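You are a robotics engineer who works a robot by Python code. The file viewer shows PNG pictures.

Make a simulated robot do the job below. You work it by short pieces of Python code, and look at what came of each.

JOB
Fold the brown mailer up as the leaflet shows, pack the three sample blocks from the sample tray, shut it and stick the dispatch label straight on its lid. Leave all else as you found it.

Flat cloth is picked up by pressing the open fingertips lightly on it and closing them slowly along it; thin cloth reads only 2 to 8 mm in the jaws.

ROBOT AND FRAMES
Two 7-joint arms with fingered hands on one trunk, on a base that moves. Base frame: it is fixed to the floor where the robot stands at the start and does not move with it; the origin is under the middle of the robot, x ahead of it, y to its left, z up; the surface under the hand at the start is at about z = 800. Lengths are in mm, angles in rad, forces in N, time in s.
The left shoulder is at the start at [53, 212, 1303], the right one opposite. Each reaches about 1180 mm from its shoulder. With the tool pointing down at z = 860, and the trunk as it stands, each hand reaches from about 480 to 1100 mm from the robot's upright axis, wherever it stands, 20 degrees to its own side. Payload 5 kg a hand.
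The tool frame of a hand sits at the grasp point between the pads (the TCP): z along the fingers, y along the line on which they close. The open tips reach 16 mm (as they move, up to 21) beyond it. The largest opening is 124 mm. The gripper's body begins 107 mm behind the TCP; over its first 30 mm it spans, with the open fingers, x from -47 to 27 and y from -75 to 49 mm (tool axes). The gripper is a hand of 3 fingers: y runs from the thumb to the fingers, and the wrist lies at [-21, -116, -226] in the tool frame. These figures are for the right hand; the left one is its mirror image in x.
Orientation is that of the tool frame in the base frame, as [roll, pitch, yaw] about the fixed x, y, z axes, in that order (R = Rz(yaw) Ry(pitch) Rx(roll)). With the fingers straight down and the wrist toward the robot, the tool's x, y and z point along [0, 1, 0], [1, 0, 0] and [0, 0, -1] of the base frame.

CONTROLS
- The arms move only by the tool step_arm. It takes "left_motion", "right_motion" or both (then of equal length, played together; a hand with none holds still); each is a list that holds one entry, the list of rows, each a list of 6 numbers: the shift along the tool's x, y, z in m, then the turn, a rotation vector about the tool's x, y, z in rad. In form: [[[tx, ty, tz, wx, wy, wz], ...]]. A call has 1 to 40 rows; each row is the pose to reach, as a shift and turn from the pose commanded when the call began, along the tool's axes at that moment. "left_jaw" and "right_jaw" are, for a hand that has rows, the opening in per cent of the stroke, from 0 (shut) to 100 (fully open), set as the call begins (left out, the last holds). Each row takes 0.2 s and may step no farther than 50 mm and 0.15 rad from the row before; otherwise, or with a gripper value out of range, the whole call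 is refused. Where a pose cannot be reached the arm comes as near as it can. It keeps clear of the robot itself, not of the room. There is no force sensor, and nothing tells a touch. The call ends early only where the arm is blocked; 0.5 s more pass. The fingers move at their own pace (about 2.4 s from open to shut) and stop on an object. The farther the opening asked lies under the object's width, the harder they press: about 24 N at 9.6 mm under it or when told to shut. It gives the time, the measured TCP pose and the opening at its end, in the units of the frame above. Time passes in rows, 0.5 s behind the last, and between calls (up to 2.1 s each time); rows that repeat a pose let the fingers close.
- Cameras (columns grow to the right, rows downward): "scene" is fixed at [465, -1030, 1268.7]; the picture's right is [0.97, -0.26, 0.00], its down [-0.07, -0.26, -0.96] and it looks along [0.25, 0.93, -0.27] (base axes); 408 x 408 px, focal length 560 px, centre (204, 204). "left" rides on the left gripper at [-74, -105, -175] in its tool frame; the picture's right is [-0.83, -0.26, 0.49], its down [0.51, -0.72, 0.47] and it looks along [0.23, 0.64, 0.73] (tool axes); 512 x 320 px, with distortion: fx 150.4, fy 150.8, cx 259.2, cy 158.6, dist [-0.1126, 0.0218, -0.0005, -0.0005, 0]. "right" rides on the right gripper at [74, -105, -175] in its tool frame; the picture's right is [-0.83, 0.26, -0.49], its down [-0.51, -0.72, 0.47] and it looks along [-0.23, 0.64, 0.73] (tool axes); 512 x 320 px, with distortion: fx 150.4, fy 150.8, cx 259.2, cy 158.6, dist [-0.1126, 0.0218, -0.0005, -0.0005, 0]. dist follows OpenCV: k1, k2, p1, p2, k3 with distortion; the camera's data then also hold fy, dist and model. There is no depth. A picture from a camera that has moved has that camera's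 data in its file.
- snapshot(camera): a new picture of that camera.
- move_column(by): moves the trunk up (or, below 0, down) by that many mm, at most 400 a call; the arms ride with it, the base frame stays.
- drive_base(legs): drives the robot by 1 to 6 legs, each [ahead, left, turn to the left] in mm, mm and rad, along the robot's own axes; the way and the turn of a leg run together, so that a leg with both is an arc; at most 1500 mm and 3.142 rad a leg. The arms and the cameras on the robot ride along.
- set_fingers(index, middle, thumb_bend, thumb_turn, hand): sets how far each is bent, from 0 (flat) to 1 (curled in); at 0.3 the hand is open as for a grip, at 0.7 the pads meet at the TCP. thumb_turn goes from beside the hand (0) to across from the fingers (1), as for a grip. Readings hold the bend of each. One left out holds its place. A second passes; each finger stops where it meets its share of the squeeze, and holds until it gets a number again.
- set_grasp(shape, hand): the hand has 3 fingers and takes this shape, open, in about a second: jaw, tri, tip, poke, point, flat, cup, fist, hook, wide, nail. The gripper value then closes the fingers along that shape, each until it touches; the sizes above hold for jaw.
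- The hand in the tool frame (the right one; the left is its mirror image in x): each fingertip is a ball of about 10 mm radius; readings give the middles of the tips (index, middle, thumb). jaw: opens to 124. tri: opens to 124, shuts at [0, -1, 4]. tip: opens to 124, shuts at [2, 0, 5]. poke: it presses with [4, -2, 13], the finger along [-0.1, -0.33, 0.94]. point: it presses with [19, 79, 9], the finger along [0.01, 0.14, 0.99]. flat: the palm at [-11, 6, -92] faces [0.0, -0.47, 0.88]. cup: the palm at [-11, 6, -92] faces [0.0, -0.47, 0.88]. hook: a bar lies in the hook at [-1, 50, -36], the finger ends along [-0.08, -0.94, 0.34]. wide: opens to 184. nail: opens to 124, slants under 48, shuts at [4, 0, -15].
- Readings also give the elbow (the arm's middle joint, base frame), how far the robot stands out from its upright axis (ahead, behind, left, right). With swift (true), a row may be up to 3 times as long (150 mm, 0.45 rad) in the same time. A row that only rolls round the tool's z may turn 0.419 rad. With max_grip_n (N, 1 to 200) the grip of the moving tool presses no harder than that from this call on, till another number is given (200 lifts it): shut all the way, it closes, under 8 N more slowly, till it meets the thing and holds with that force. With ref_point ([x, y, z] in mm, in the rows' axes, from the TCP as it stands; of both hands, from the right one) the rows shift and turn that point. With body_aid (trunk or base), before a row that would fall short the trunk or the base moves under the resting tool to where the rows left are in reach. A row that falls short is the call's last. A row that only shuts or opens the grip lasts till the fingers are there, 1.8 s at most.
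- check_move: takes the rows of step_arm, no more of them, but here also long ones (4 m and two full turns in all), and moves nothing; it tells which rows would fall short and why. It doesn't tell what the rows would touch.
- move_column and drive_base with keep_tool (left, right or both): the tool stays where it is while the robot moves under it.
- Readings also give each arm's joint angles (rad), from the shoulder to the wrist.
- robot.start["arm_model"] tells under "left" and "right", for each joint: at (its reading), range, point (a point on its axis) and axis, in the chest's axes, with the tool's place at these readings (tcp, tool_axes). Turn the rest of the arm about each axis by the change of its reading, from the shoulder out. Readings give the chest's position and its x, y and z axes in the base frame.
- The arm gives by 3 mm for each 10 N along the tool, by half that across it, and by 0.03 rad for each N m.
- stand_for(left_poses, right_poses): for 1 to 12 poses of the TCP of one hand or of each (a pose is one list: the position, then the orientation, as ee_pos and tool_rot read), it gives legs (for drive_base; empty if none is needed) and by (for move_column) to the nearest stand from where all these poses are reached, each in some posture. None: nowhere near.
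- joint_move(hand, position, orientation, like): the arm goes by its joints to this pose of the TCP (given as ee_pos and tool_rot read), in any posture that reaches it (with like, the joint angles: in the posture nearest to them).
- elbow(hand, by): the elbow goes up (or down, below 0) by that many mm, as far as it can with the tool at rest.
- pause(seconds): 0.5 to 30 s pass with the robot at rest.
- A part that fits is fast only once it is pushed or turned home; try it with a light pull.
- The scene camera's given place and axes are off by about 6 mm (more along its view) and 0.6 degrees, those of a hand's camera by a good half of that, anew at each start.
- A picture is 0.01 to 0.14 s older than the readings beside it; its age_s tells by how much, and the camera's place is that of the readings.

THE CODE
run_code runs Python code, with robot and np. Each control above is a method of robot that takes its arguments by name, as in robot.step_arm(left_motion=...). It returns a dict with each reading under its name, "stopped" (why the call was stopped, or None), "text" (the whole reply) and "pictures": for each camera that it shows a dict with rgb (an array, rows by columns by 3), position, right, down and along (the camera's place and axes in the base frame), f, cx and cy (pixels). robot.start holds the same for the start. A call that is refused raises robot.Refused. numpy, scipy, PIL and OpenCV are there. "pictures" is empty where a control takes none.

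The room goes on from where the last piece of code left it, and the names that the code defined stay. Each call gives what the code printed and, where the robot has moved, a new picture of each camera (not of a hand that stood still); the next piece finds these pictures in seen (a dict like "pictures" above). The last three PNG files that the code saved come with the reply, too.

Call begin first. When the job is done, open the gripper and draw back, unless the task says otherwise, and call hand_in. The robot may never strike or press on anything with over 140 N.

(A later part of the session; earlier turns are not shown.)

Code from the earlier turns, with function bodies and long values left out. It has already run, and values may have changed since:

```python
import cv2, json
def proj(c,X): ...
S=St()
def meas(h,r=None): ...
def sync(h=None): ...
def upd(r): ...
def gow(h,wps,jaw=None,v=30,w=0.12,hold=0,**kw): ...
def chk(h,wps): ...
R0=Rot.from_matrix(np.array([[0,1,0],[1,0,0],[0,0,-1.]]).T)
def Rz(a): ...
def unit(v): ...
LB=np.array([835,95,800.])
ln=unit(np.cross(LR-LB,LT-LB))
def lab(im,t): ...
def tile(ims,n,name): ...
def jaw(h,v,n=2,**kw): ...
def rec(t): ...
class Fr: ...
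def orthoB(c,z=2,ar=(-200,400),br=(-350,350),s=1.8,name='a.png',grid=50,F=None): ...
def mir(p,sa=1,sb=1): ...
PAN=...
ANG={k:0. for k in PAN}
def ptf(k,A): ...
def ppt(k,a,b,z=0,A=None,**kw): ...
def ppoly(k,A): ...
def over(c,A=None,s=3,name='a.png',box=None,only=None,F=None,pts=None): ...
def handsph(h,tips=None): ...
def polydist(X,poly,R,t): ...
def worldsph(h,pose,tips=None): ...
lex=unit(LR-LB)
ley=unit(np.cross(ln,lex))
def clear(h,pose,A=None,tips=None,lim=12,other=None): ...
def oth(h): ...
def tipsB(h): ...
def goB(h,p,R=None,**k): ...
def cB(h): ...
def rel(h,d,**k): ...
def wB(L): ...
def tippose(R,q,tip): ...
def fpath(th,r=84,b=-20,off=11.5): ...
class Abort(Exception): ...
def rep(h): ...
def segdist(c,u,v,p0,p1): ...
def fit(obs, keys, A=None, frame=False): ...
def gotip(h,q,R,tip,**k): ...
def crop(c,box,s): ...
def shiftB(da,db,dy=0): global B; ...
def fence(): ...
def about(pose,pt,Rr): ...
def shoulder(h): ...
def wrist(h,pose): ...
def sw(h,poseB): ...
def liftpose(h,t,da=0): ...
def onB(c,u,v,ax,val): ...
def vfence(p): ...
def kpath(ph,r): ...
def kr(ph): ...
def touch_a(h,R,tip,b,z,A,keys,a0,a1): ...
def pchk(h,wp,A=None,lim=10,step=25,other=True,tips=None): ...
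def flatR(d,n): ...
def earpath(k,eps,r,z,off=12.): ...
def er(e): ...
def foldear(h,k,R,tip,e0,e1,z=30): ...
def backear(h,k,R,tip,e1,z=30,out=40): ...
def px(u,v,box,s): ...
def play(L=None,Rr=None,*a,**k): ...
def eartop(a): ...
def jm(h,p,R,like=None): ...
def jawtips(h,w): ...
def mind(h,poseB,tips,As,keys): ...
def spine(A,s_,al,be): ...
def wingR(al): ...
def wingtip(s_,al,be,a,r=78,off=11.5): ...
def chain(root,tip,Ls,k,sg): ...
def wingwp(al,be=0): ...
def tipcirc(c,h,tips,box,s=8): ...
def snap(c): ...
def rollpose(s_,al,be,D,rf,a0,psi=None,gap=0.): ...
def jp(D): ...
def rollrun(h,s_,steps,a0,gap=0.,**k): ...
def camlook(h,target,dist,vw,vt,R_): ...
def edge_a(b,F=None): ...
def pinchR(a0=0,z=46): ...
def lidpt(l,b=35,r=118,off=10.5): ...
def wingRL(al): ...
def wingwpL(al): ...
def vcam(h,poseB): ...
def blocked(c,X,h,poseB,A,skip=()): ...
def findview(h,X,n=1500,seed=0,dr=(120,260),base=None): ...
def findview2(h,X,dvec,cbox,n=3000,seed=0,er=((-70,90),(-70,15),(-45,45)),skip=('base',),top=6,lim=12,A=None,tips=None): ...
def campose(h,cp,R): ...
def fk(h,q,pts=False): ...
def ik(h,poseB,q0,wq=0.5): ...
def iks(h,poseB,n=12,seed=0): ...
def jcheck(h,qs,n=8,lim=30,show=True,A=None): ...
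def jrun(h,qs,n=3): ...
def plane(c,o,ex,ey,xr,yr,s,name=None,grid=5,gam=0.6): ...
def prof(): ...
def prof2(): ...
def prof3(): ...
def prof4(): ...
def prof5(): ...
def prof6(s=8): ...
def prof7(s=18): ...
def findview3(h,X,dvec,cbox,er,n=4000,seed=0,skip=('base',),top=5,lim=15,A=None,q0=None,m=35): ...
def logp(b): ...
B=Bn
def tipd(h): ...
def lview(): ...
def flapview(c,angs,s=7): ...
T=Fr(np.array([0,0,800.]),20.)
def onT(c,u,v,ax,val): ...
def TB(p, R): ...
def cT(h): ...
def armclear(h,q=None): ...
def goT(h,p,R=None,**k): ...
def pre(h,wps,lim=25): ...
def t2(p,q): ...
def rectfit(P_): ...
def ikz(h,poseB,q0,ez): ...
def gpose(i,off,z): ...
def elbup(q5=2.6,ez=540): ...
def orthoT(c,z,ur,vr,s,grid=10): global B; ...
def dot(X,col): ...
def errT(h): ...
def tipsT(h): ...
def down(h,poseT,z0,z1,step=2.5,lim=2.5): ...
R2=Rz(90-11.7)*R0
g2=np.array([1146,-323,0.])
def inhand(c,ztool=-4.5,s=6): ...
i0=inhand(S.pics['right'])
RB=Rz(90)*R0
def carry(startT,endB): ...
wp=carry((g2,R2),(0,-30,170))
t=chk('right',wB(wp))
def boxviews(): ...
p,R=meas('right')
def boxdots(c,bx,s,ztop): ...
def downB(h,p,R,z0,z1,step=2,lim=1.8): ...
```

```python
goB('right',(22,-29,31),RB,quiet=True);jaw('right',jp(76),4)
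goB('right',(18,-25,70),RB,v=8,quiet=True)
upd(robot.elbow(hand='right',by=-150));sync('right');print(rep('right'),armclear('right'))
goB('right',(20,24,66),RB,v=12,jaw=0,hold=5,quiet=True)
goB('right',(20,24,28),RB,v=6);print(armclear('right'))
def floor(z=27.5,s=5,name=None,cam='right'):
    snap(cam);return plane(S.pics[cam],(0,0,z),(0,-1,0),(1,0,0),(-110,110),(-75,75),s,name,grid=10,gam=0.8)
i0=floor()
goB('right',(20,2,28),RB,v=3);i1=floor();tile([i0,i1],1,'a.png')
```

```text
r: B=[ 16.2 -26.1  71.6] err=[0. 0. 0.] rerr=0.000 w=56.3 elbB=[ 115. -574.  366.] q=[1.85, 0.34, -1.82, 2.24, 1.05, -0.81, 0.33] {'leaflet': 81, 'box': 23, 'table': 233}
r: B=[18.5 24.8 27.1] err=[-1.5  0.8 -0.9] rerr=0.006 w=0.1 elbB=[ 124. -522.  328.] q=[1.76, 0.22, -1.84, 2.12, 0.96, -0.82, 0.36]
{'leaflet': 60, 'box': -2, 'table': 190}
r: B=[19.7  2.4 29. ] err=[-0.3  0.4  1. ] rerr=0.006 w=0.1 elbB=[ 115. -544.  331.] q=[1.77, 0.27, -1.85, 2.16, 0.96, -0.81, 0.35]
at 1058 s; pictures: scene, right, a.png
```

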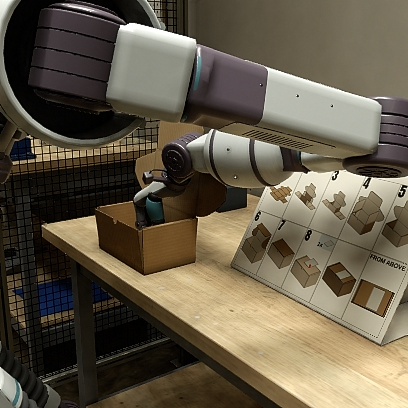

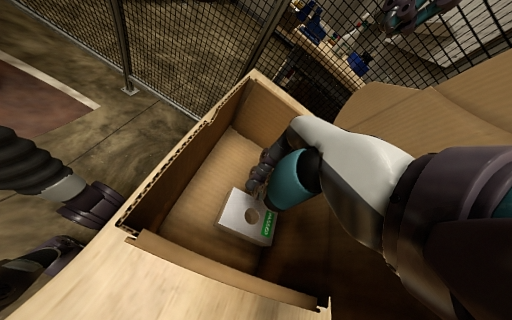

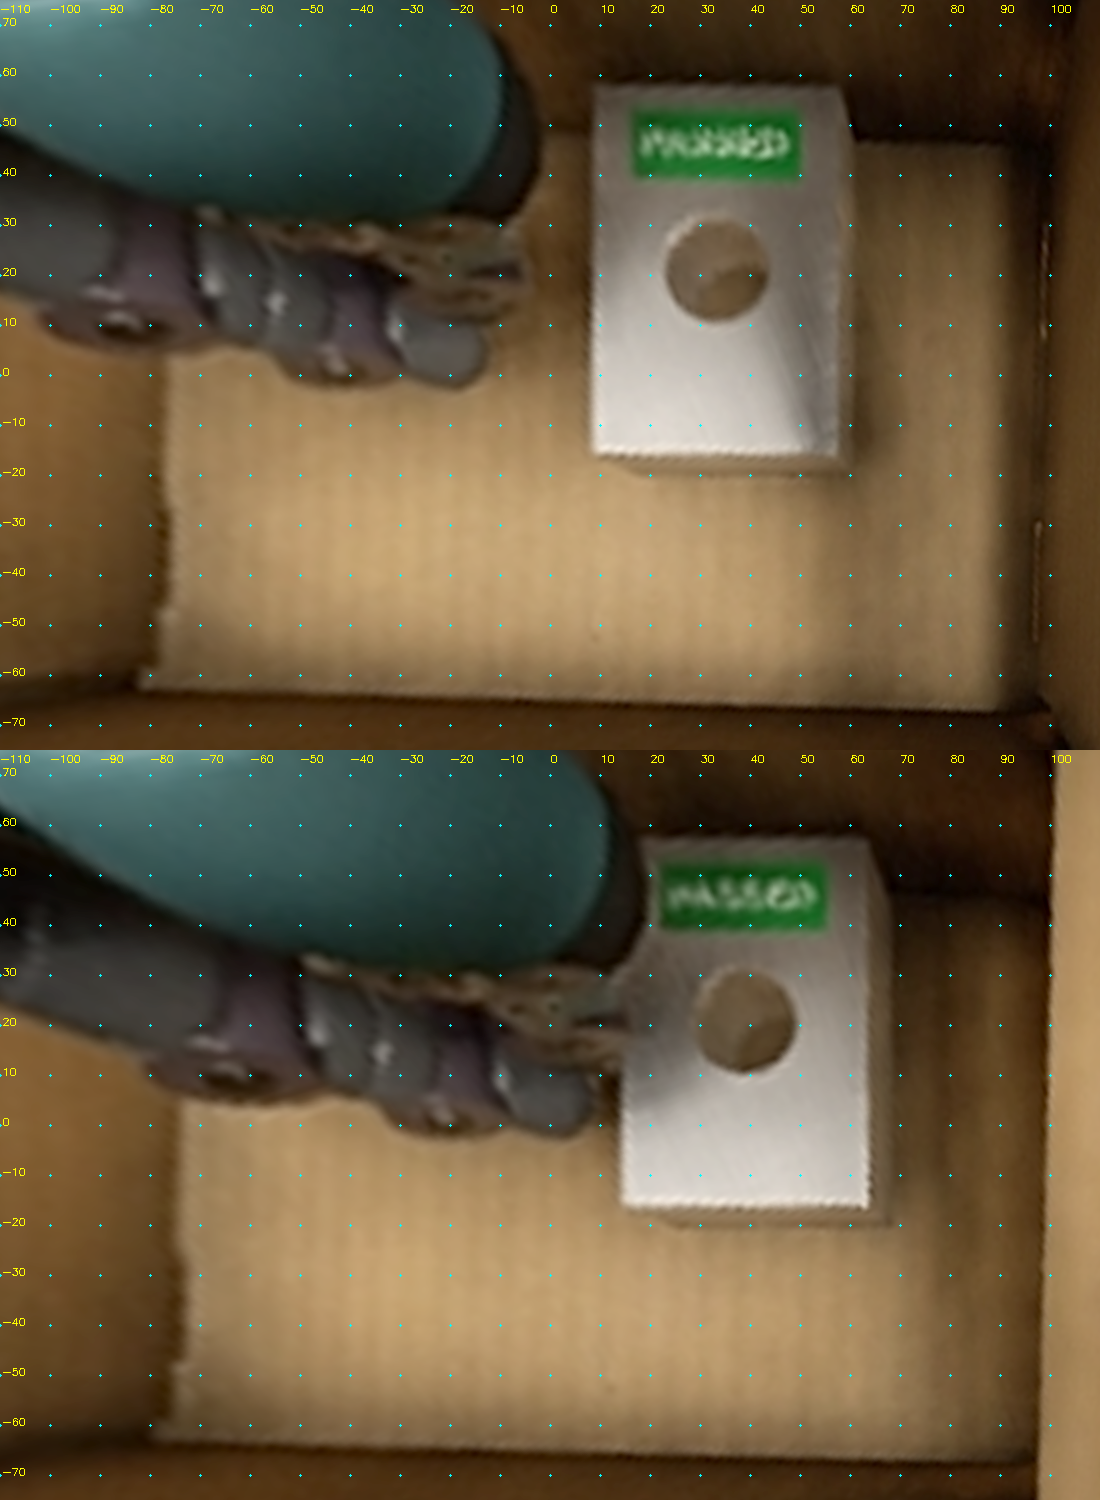

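```python
def armclear(h,q=None):
    q=S.last[h+'_joint angles'] if q is None else q
    J=fk(h,q,True)[2];s_=np.linspace(0,300,31);t=np.linspace(0,1,25)[:,None]
    P_=np.r_[J[5]+unit(J[4]-J[5])*s_[:,None],J[1]+(J[3]-J[1])*t,J[4]+(J[3]-J[4])*t];r_=np.r_[np.interp(s_,[0,50,80,110,200,240,300],[48,45,60,72,72,60,50]),np.full(50,62)];r_[-1]=90
    d={'leaflet':(polydist(P_,[(0,0),(425,0),(425,303),(0,303)],np.c_[lex,ley,ln],LB)-r_).min()}
    X=B.i(P_);d['box']=min((polydist(X,PAN[k][3],*ptf(k,ANG))-r_).min() for k in PAN)
    U=T.i(P_);d['table']=(np.linalg.norm(np.c_[np.maximum(588-U[:,0],0),np.maximum(U[:,1]-358,0),np.maximum(U[:,2],0)],axis=1)-r_).min()
    return {k:int(v) for k,v in d.items()}
goB('right',(20,-16,28),RB,v=3);goB('right',(15,0,45),RB,v=6,quiet=True);i1=floor();tile([i1],1,'a.png')
goB('right',(0,-20,170),RB,v=15,quiet=True)
upd(robot.elbow(hand='right',by=200));sync('right');print(rep('right'),armclear('right'))
R3=Rz(93.6)*R0;g3=np.array([1137,-408,0.])
wp=[TB((715,-60,340),Rz(90)*R0),TB((780,-170,365),Rz(88)*R0),TB((880,-320,350),Rz(85)*R0),TB((1100,-380,335),R3),TB((*g3[:2],200),R3)]
pre('right',wp);t=chk('right',wB(wp));print(t)
if 'every row' in t: gow('right',wB(wp),v=25,jaw=jp(80));print(armclear('right'))
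```

```text
r: B=[ 19.4 -15.9  27.4] err=[-0.6  0.1 -0.6] rerr=0.006 w=0.1 elbB=[ 112. -563.  333.] q=[1.78, 0.31, -1.86, 2.18, 0.97, -0.8, 0.33]
r: B=[  1.  -19.6 169.7] err=[0. 0. 0.] rerr=0.000 w=0.1 elbB=[ 114. -505.  625.] q=[2.42, 0.18, -2.04, 2.33, 1.12, -0.45, 0.71] {'leaflet': 203, 'box': 88, 'table': 347}
   [ 2.49  0.38 -1.69  2.31  1.76 -0.7   0.29] 0.0 436 {'leaflet': 313, 'box': 231, 'table': 433}
   [ 2.43  0.67 -1.65  2.29  1.96 -0.85 -0.05] 0.0 447 {'leaflet': 300, 'box': 291, 'table': 433}
   [ 2.32  0.93 -1.65  2.12  2.08 -1.03 -0.46] 0.0 513 {'leaflet': 251, 'box': 389, 'table': 432}
   [ 2.17  0.68 -1.58  1.41  2.22 -1.32 -1.03] 0.0 747 {'leaflet': 204, 'box': 452, 'table': 418}
   [ 2.01  0.65 -1.62  1.28  2.18 -1.24 -1.21] 0.0 780 {'leaflet': 106, 'box': 435, 'table': 359}
every row is in reach
right fingertips at the last pose, as now bent (base frame): [[1195.0, -1.0, 993.0], [1219.0, 12.0, 993.0], [1209.0, 1.0, 996.0]]
r: B=[ 418.7 -405.4  196.7] err=[-4.5 -2.4 -3.3] rerr=0.011 w=58.4 elbB=[  43. -700.  475.] q=[2.09, 0.65, -1.75, 1.29, 2.28, -1.19, -1.25]
{'leaflet': 117, 'box': 441, 'table': 365}
at 1073 s; pictures: scene, right, a.png
```

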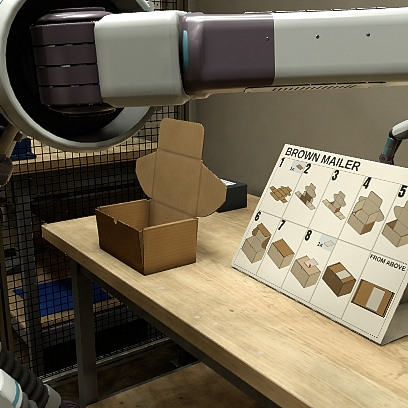

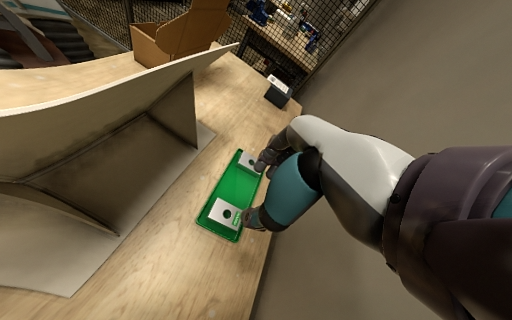

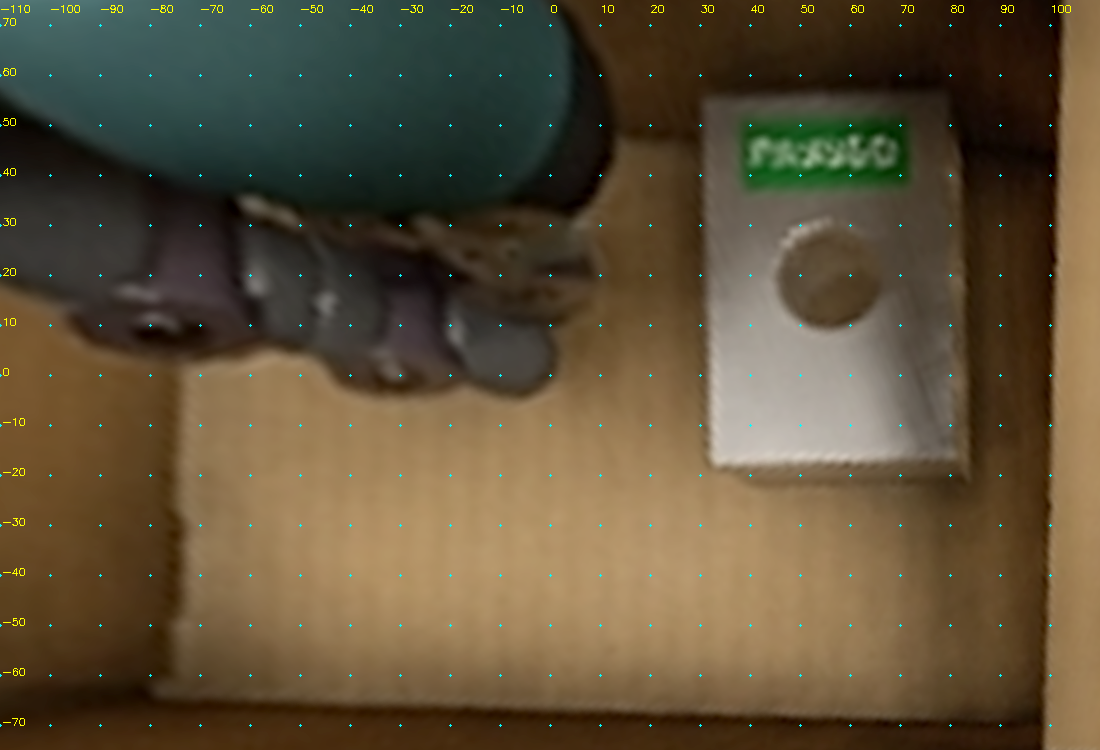

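```python
elbup(2.6,600)
goT('right',(*g3[:2],52),R3,v=15);print(armclear('right'))
ok=down('right',(g3,R3),40,28.5,2.3,lim=1.8);print(armclear('right'))
z=cT('right')[0][2]+(0 if ok else 3)
goT('right',(g3[0],g3[1],z),R3,quiet=True);goT('right',(g3[0]-2,g3[1]+34,z),R3,v=3)
snap('right');tile([orthoT(S.pics['right'],27.5,(1080,1200),(-460,-300),6)],1,'a.png')
```

```text
r: B=[ 419.1 -404.8  197.2] err=[0. 0. 0.] rerr=0.000 w=58.4 elbB=[  51. -679.  547.] q=[2.29, 0.58, -2.12, 1.29, 2.59, -1.06, -1.42] {'leaflet': 151, 'box': 450, 'table': 375}
r: B=[ 425.  -403.8   53.5] err=[ 1.8 -0.8  1.5] rerr=0.004 w=58.4 elbB=[  67. -676.  428.] q=[1.99, 0.58, -1.93, 1.2, 2.39, -1.02, -1.44]
{'leaflet': 28, 'box': 406, 'table': 228}
down 28.5 [ 0.9 -1.3  1.3] [[1128.1, -370.4, 24.5], [1151.4, -368.3, 24.3], [1140.4, -449.1, 26.2]]
{'leaflet': 14, 'box': 400, 'table': 206}
r: B=[ 424.6 -369.9   28.6] err=[ 2.1 -0.9  0.1] rerr=0.004 w=59.9 elbB=[  76. -659.  419.] q=[1.97, 0.53, -1.95, 1.2, 2.39, -0.97, -1.42]
at 1084 s; pictures: scene, right, a.png
```

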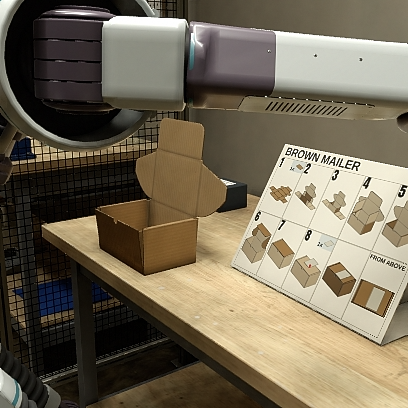

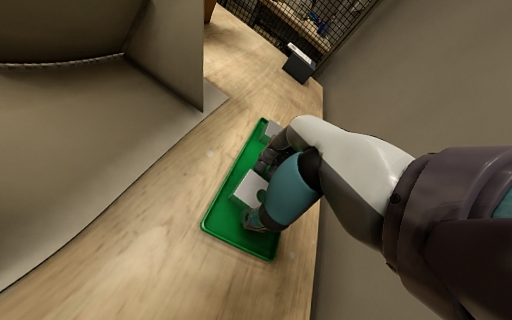

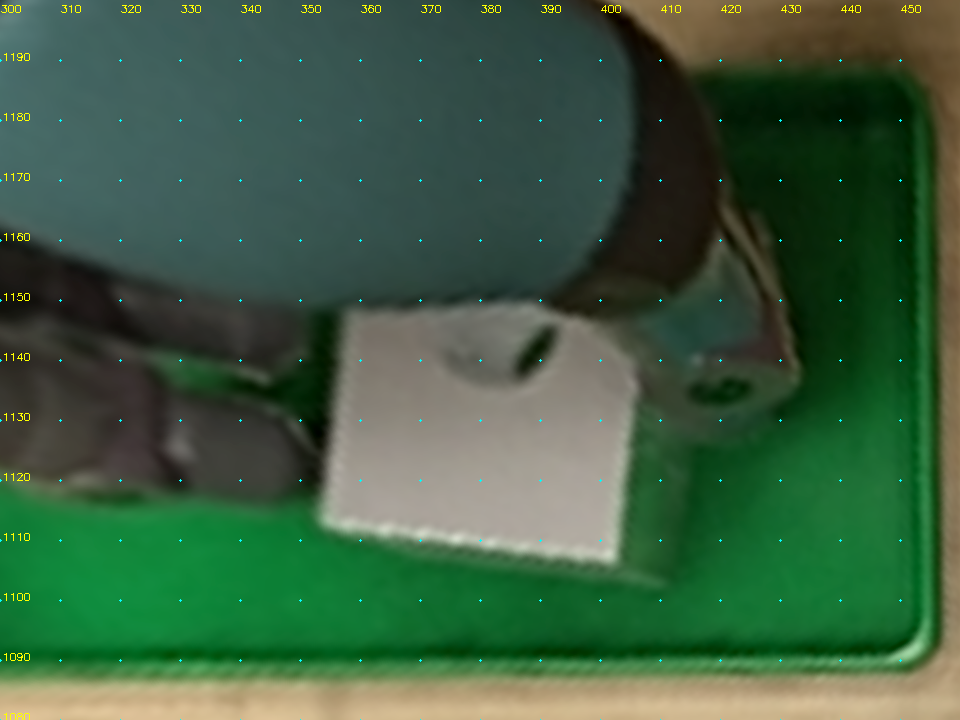

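```python
def elbR(by):
    upd(robot.elbow(hand='right',by=by));sync('right');print(np.round(S.last['right_joint angles'],2),armclear('right'))
elbR(60)
R3=Rz(83)*R0;g3=np.array([1142,-381,0.])
gow('right',wB([TB((1140,-379,28),Rz(88)*R0),TB((*g3[:2],27),R3),TB((*g3[:2],20.5),R3)]),v=3,w=0.05,jaw=jp(82));print(armclear('right'),errT('right'),tipsT('right').round(1).tolist())
jaw('right',0,8,max_grip_n=12);print(tipd('right'),tipsT('right').round(1).tolist(),armclear('right'))
snap('right');i0=inhand(S.pics['right'],-7)
goT('right',(*g3[:2],50),R3,v=5);print(tipd('right'))
snap('right');tile([i0,inhand(S.pics['right'],-7)],2,'a.png')
```

```text
[ 2.14  0.45 -2.28  1.21  2.74 -0.87 -1.6 ] {'leaflet': 45, 'box': 381, 'table': 205}
r: B=[ 429.2 -376.6   20.1] err=[ 0.  -0.4 -0.4] rerr=0.003 w=61.0 elbB=[  73. -664.  444.] q=[2.06, 0.54, -2.1, 1.26, 2.49, -0.78, -1.32]
{'leaflet': 17, 'box': 380, 'table': 197} [ 0.02708699 -0.39734212 -0.4       ] [[1138.7, -341.0, 14.9], [1162.9, -343.6, 14.7], [1136.3, -421.7, 16.0]]
65.9 [[1137.9, -349.1, 14.9], [1161.9, -351.1, 15.6], [1137.5, -415.0, 17.3]] {'leaflet': 17, 'box': 380, 'table': 196}
r: B=[ 430.1 -376.3   49.2] err=[ 1.  -0.1 -0.8] rerr=0.003 w=45.3 elbB=[  68. -676.  449.] q=[2.07, 0.57, -2.04, 1.29, 2.42, -0.82, -1.26]
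65.9
at 1090 s; pictures: scene, right, a.png
```

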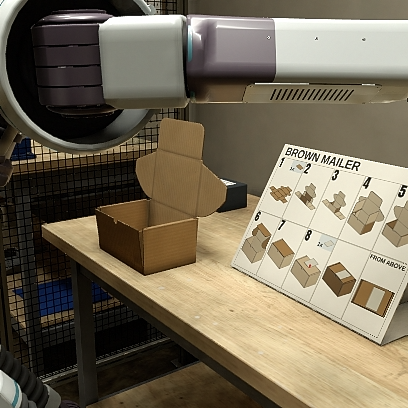

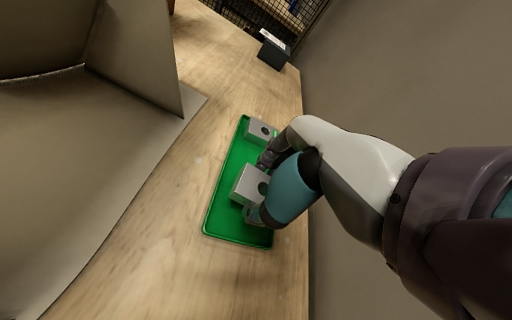

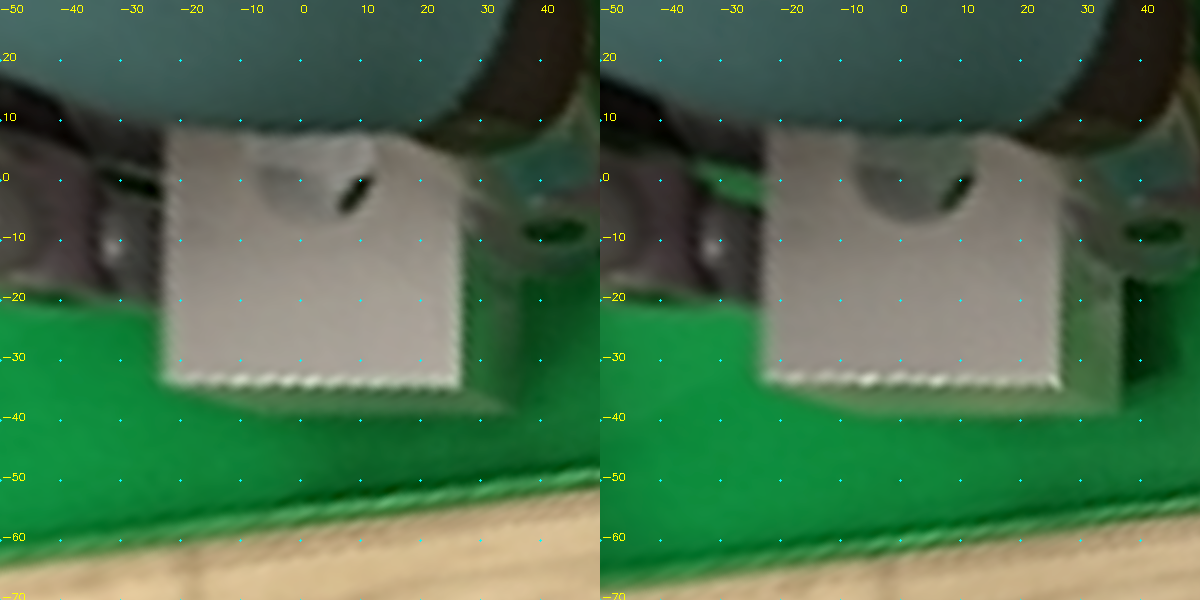

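```python
wp=carry((g3,R3),(0,0,175))
t=chk('right',wB(wp));print(t)
if 'every row' in t:
    gow('right',wB(wp),v=20);print(tipd('right'));elbR(-170)
    gow('right',wB([([15,24,140],RB),([15,24,60],RB)]),v=12);print(armclear('right'))
    snap('right');i0=inhand(S.pics['right'],-7);tile([i0],1,'b.png');tile([floor(27.5)],1,'a.png')
```

```text
every row is in reach
right fingertips at the last pose, as now bent (base frame): [[646.0, 247.0, 968.0], [668.0, 257.0, 968.0], [678.0, 190.0, 970.0]]
r: B=[  3.2   1.3 173.9] err=[ 3.2  1.3 -1.1] rerr=0.002 w=44.8 elbB=[ 123. -496.  608.] q=[2.38, 0.16, -1.99, 2.3, 1.18, -0.5, 0.67]
65.3
[ 2.06  0.26 -1.72  2.3   1.22 -0.85  0.46] {'leaflet': 123, 'box': 84, 'table': 341}
r: B=[14.4 24.4 60.4] err=[-0.6  0.4  0.4] rerr=0.010 w=43.8 elbB=[ 136. -516.  372.] q=[1.88, 0.21, -1.85, 2.17, 0.99, -0.8, 0.45]
{'leaflet': 53, 'box': 24, 'table': 233}
at 1106 s; pictures: scene, right, b.png, a.png
```

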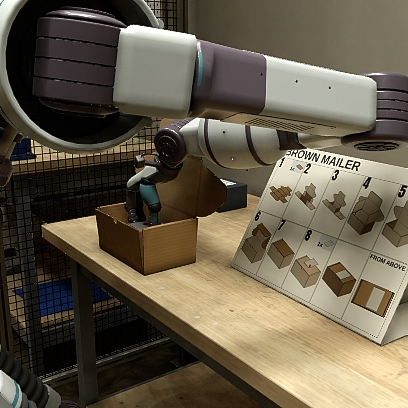

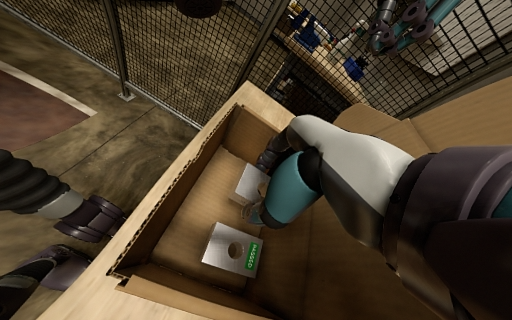

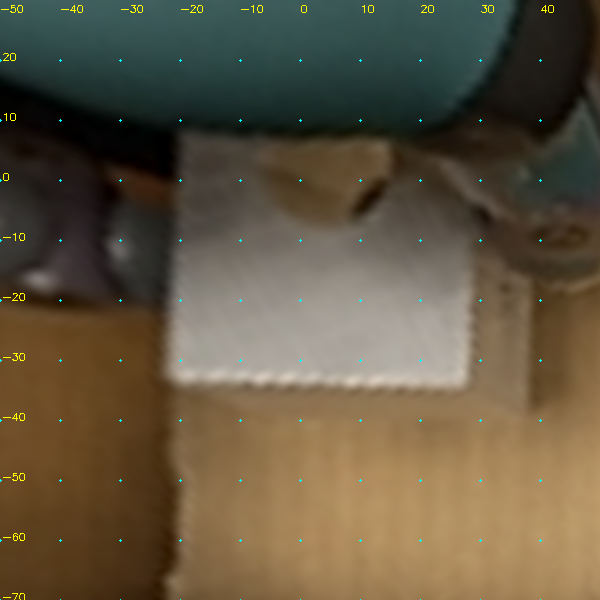

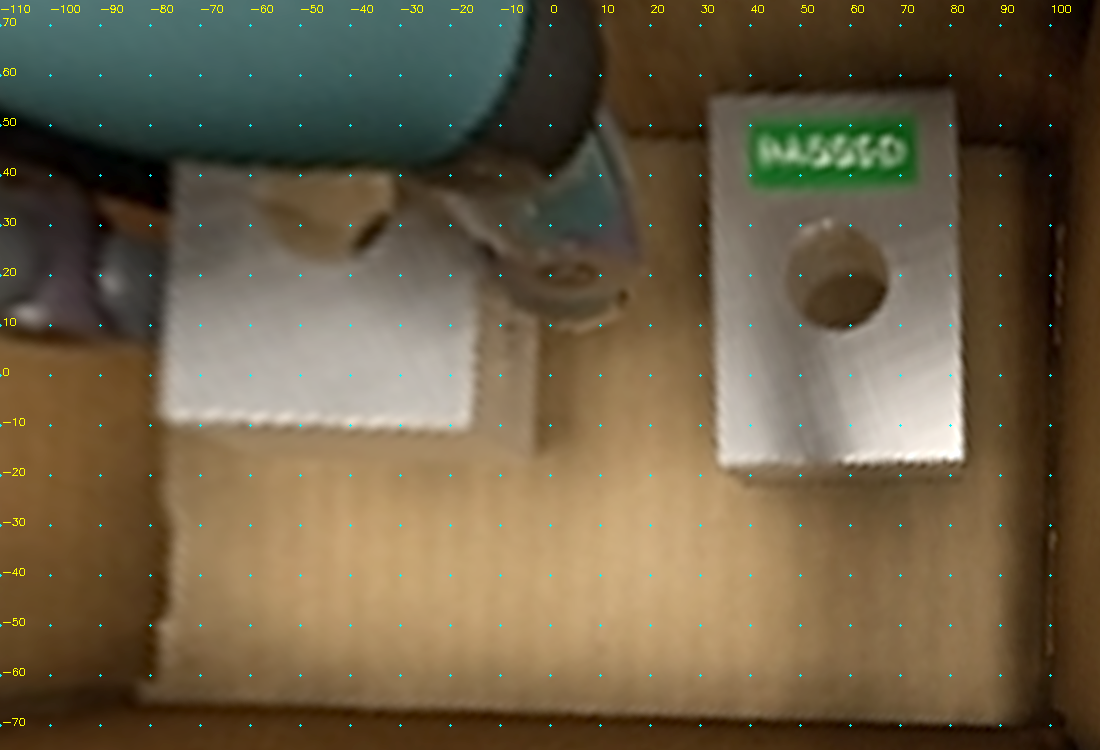

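```python
goB('right',(17,24,30),RB,v=6,quiet=True)
zt=downB('right',(17,24),RB,24,17,step=1.75,lim=1.5)
goB('right',(17,23,21),RB,quiet=True);jaw('right',jp(76),4)
goB('right',(17,20,62),RB,v=8,quiet=True)
goB('right',(17,-8,60),RB,v=10,jaw=0,hold=5,quiet=True);i0=floor()
# the shut tips need about 42 mm: between the blocks there are about 30, so stay above the right block and lean in
print(tipsB('right').round(1).tolist());tile([i0],1,'a.png')
```

```text
24.0 [0.3 0.5 0.4] | 22.25 [-0.2  0.7  1. ] | 20.5 [-0.4  0.6 -0.9] | 18.75 [-0.9  0.1  2. ] | touch
[[8.7, 0.5, 54.4], [32.1, 4.6, 56.3], [17.0, -22.4, 56.5]]
at 1117 s; pictures: scene, right, a.png
```

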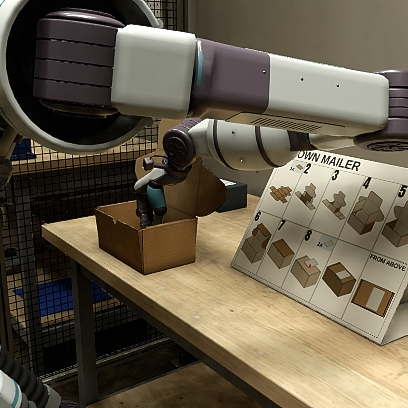

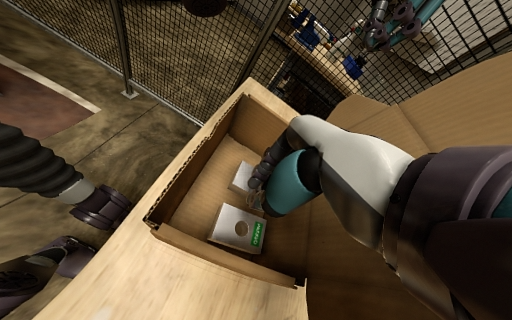

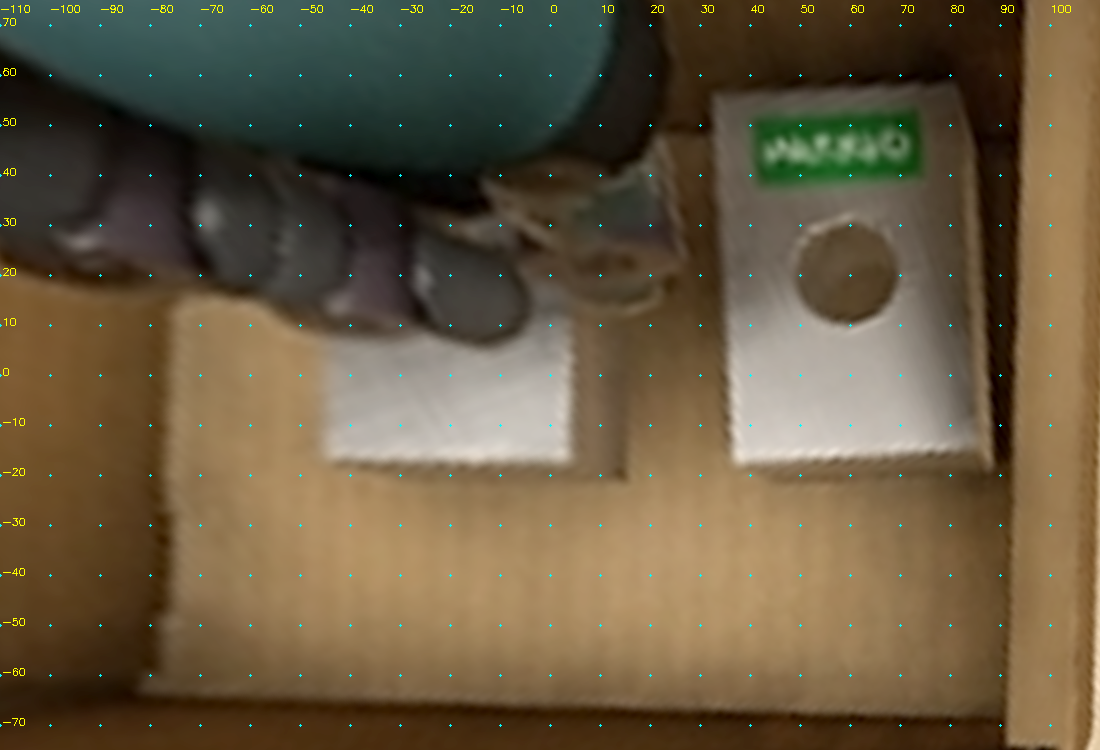

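```python
goB('right',(20,-4,75),RB,v=8,quiet=True)
upd(robot.set_fingers(hand='right',thumb_bend=0.45));upd(robot.set_fingers(hand='right',index=1.0,middle=1.0));upd(robot.pause(seconds=0.6))
upd(robot.set_fingers(hand='right',thumb_bend=0.66));upd(robot.pause(seconds=0.6));print(S.last['right_fingertips'])
tt=np.array(S.last['right_fingertips'][2])
gotip('right',(20.5,-18,45),RB,tt,v=6,quiet=True);gotip('right',(20.5,-17,23),RB,tt,v=4);print(tipsB('right')[2].round(1))
gotip('right',(20.5,20,23),RB,tt,v=3);print(armclear('right'))
gotip('right',(15,5,45),RB,tt,v=6,quiet=True)
tile([floor()],1,'a.png')
```

```text
[[7.8, -14.1, -12.5], [-14.5, -21.2, -24.4], [0.4, -27.8, 5.3]]
r: B=[21.  11.2 28.5] err=[0.1 0.4 0.2] rerr=0.007 w=10.1 elbB=[ 126. -527.  351.] q=[1.84, 0.24, -1.89, 2.15, 0.95, -0.77, 0.42]
[ 19.2 -14.   23.8]
r: B=[20.9 47.3 28. ] err=[-0.  -0.5 -0.3] rerr=0.008 w=16.1 elbB=[ 137. -490.  346.] q=[1.83, 0.16, -1.88, 2.1, 0.96, -0.78, 0.45]
{'leaflet': 35, 'box': 3, 'table': 200}
at 1130 s; pictures: scene, right, a.png
```

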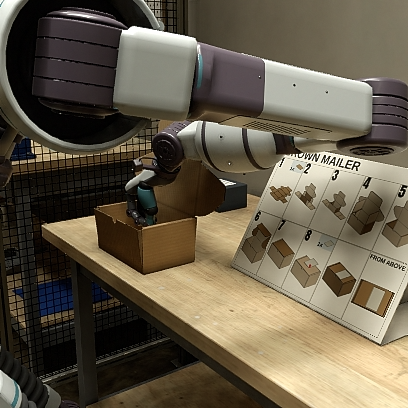

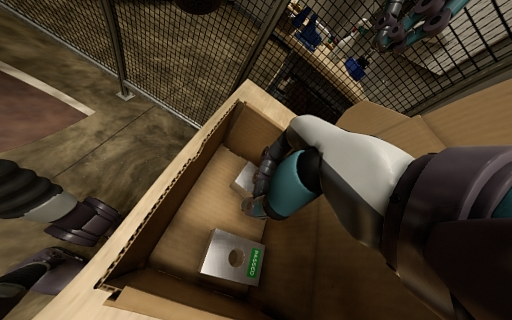

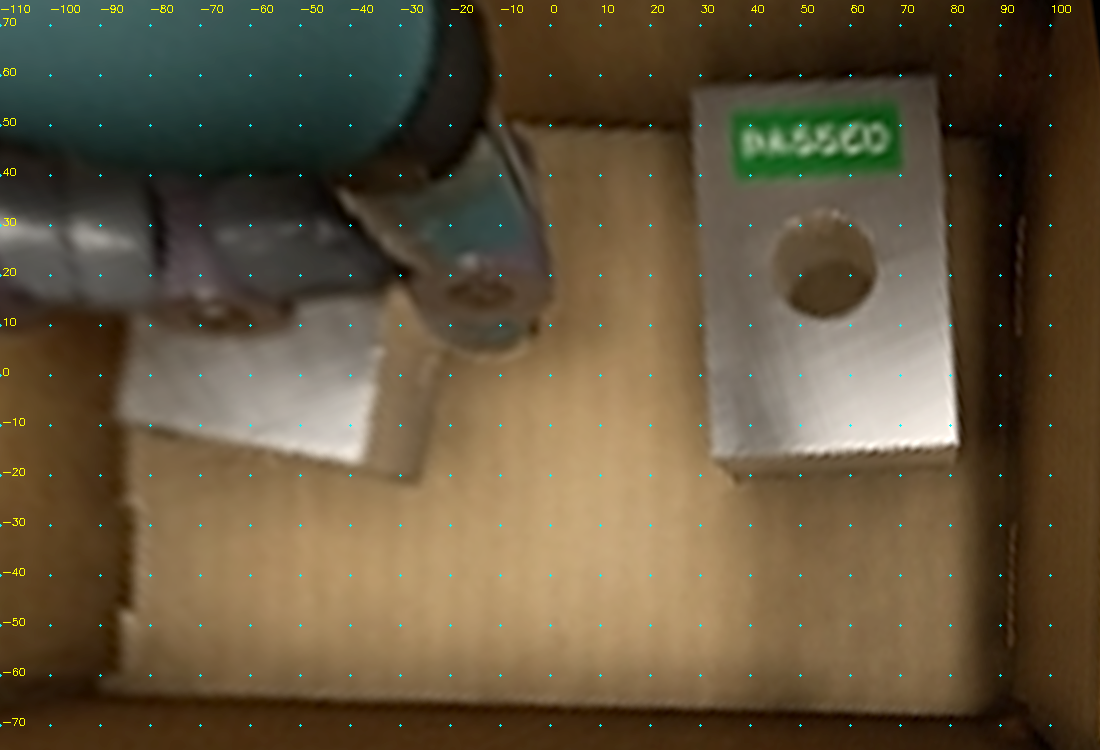

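```python
goB('right',(10,15,150),RB,v=12,quiet=True)
upd(robot.set_grasp(shape='jaw',hand='right'));jaw('right',0,12)
goB('right',(30,95,150),RB,v=15);print(armclear('right'))
tile([floor(27.5),floor(2.5)],1,'a.png')
```

```text
r: B=[ 30.8  95.6 151.4] err=[0.8 0.6 1.4] rerr=0.010 w=0.2 elbB=[ 155. -449.  431.] q=[2.0, 0.06, -1.72, 2.08, 1.21, -0.85, 0.44]
{'leaflet': 95, 'box': 23, 'table': 316}
at 1142 s; pictures: scene, right, a.png
```

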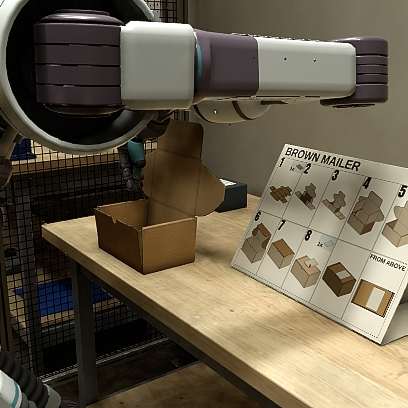

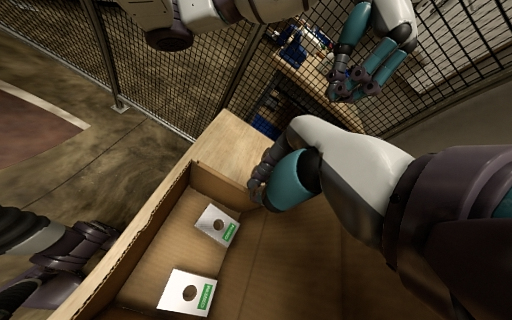

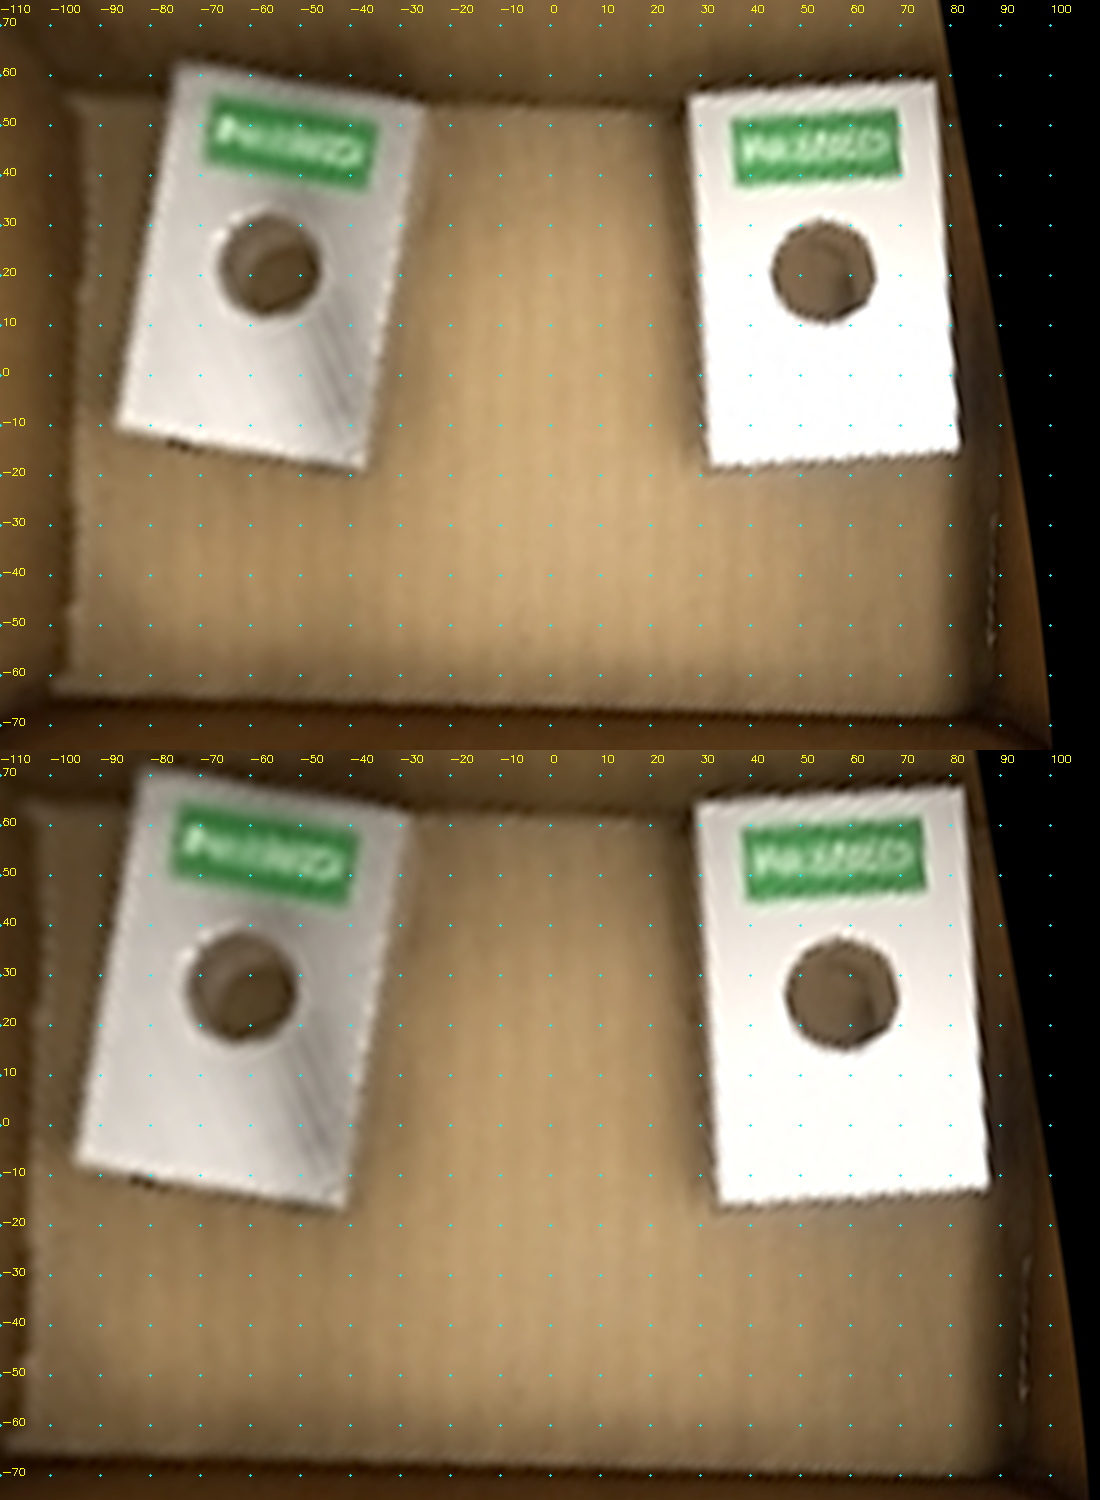

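```python
goB('right',(0,-10,175),RB,v=20,quiet=True);elbR(190)
R1=Rz(91)*R0;g1=np.array([1141,-243,0.])
wp=[TB((715,-60,340),Rz(90)*R0),TB((780,-170,365),Rz(88)*R0),TB((880,-290,350),Rz(85)*R0),TB((1100,-260,335),R1),TB((*g1[:2],170),R1)]
t=chk('right',wB(wp));print(t)
if 'every row' in t:
    gow('right',wB(wp),v=25,jaw=jp(80));elbup(2.6,600)
    goT('right',(*g1[:2],50),R1,v=15);print(armclear('right'));elbR(40)
    snap('right');tile([orthoT(S.pics['right'],27.5,(1080,1200),(-350,-190),6)],1,'a.png');print(tipsT('right').round(1).tolist())
    pre('right',[TB((*g1[:2],30),R1),TB((1124,-275,21),R1)],lim=0)
```

```text
[ 2.48  0.15 -2.05  2.32  1.13 -0.42  0.77] {'leaflet': 212, 'box': 90, 'table': 352}
every row is in reach
right fingertips at the last pose, as now bent (base frame): [[1146.0, 163.0, 963.0], [1170.0, 170.0, 964.0], [1158.0, 155.0, 965.0]]
r: B=[ 433.2 -237.7  168.8] err=[ 0.2  0.6 -1.2] rerr=0.007 w=58.7 elbB=[ 106. -618.  459.] q=[2.07, 0.44, -1.76, 1.3, 2.2, -1.02, -1.03]
r: B=[ 432.2 -240.5  168.3] err=[0. 0. 0.] rerr=0.000 w=58.7 elbB=[ 105. -593.  538.] q=[2.29, 0.36, -2.12, 1.31, 2.59, -0.87, -1.22] {'leaflet': 137, 'box': 366, 'table': 345}
r: B=[ 433.3 -236.4   50.1] err=[0.3 1.8 0.1] rerr=0.006 w=58.7 elbB=[ 114. -591.  430.] q=[2.03, 0.37, -1.96, 1.23, 2.35, -0.86, -1.19]
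{'leaflet': 41, 'box': 316, 'table': 228}
[ 2.15  0.32 -2.17  1.24  2.6  -0.78 -1.32] {'leaflet': 58, 'box': 318, 'table': 228}
[[1134.4, -203.0, 45.3], [1157.0, -202.5, 44.8], [1143.8, -283.1, 45.9]]
   [ 2.12  0.32 -2.17  1.22  2.6  -0.77 -1.34] 0.0 794 {'leaflet': 45, 'box': 311, 'table': 207}
   [ 2.13  0.39 -2.18  1.29  2.58 -0.75 -1.36] 0.0 778 {'leaflet': 33, 'box': 317, 'table': 198}
at 1158 s; pictures: scene, right, a.png
```

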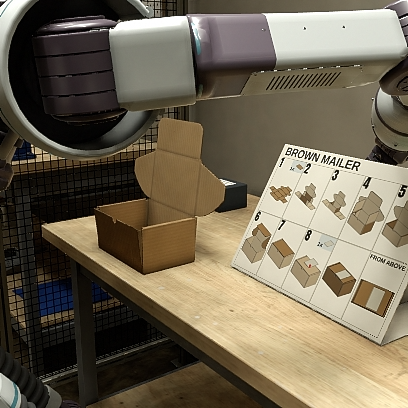

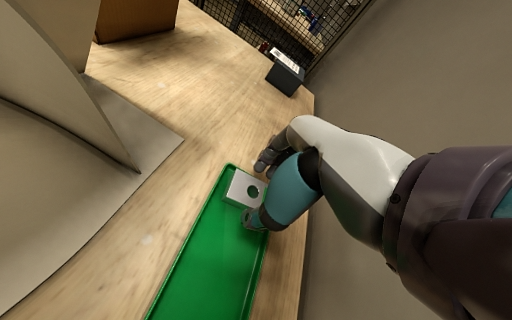

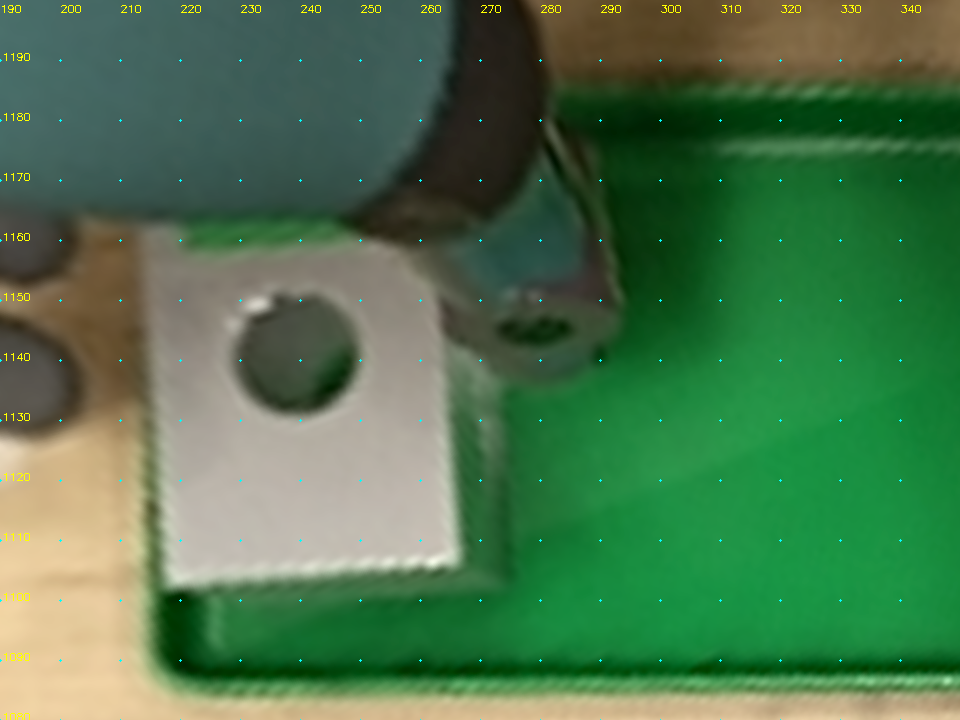

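```python
gow('right',wB([TB((1137,-240.5,48),R1),TB((1137,-240.5,30.5),R1)]),v=4);e=errT('right');print(e,armclear('right'))
if e[2]<2:
    gow('right',wB([TB((1137,-279,30.5),R1),TB((1135,-273,33),R1)]),v=3.5);print(armclear('right'))
snap('right');tile([orthoT(S.pics['right'],27.5,(1080,1200),(-350,-190),6)],1,'a.png')
```

```text
r: B=[ 428.4 -234.1   30.1] err=[-0.7  1.5 -0.4] rerr=0.001 w=58.8 elbB=[ 116. -588.  430.] q=[2.03, 0.36, -2.01, 1.23, 2.39, -0.81, -1.23]
[-0.7320289   1.45743506 -0.4       ] {'leaflet': 30, 'box': 306, 'table': 207}
r: B=[ 424.6 -266.9   32.5] err=[-1.3  1.1 -0.5] rerr=0.001 w=59.7 elbB=[ 108. -612.  431.] q=[2.04, 0.42, -2.01, 1.26, 2.39, -0.83, -1.25]
{'leaflet': 28, 'box': 322, 'table': 208}
at 1162 s; pictures: scene, right, a.png
```

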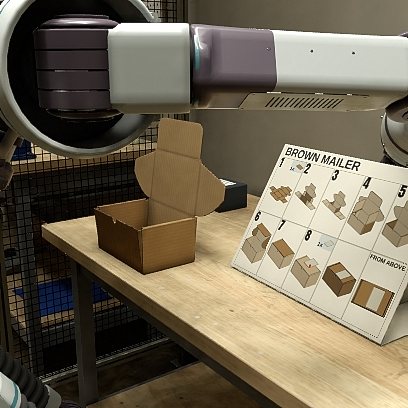

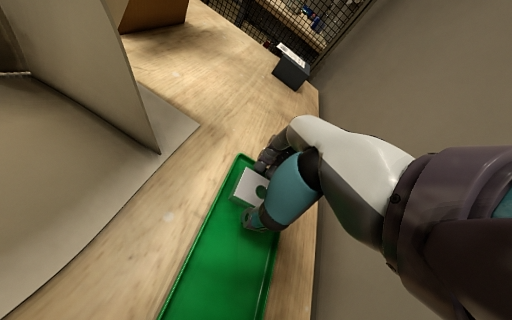

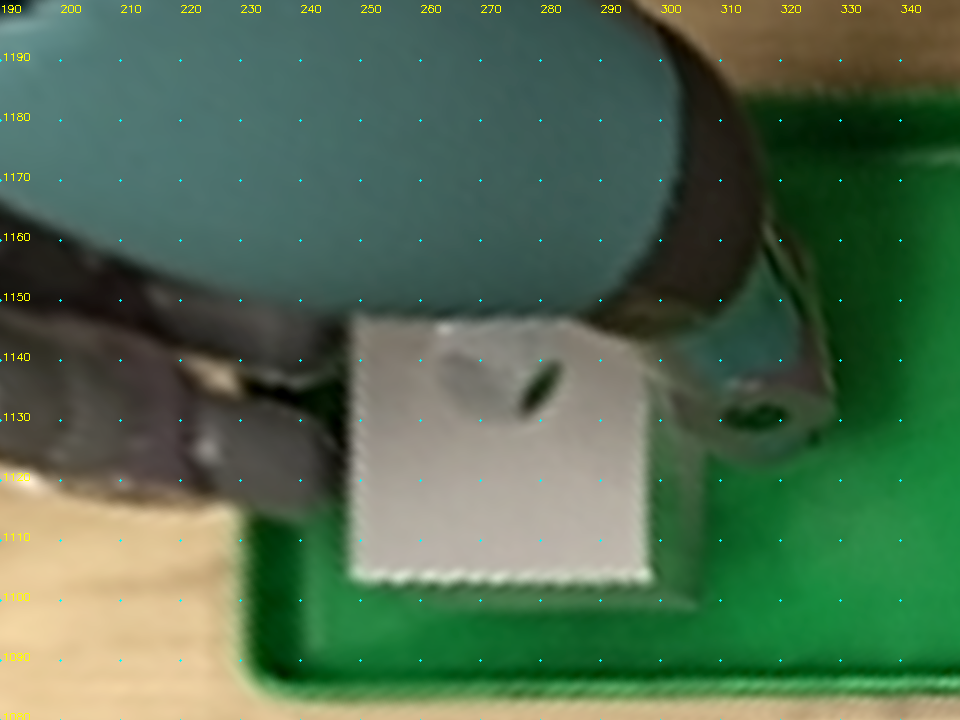

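```python
R1=Rz(90.3)*R0;g1=np.array([1121.5,-275.5,0.])
goT('right',(*g1[:2],34),R1,v=6,jaw=jp(77),quiet=True);elbR(50)
goT('right',(*g1[:2],21.5),R1,v=4);e=errT('right');print(e,armclear('right'))
if e[2]<2:
    jaw('right',0,8,max_grip_n=16);print(tipd('right'),tipsT('right').round(1).tolist(),armclear('right'))
    snap('right');i0=inhand(S.pics['right'],-6)
    goT('right',(*g1[:2],50),R1,v=5);print(tipd('right'))
    snap('right');tile([i0,inhand(S.pics['right'],-6)],2,'a.png')
```

```text
[ 2.19  0.37 -2.26  1.32  2.69 -0.71 -1.4 ] {'leaflet': 44, 'box': 317, 'table': 209}
r: B=[ 412.2 -268.5   21.4] err=[-0.1  1.6 -0.1] rerr=0.006 w=55.9 elbB=[ 111. -603.  463.] q=[2.14, 0.39, -2.19, 1.31, 2.58, -0.73, -1.34]
[-0.16794684  1.56132703 -0.1       ] {'leaflet': 31, 'box': 314, 'table': 197}
65.6 [[1112.0, -242.5, 16.0], [1136.4, -241.1, 16.3], [1121.3, -307.4, 18.9]] {'leaflet': 31, 'box': 314, 'table': 197}
r: B=[ 413.2 -270.7   49.7] err=[ 0.8 -0.6 -0.3] rerr=0.006 w=45.2 elbB=[ 100. -626.  447.] q=[2.09, 0.45, -2.03, 1.34, 2.38, -0.8, -1.2]
65.6
at 1169 s; pictures: scene, right, a.png
```

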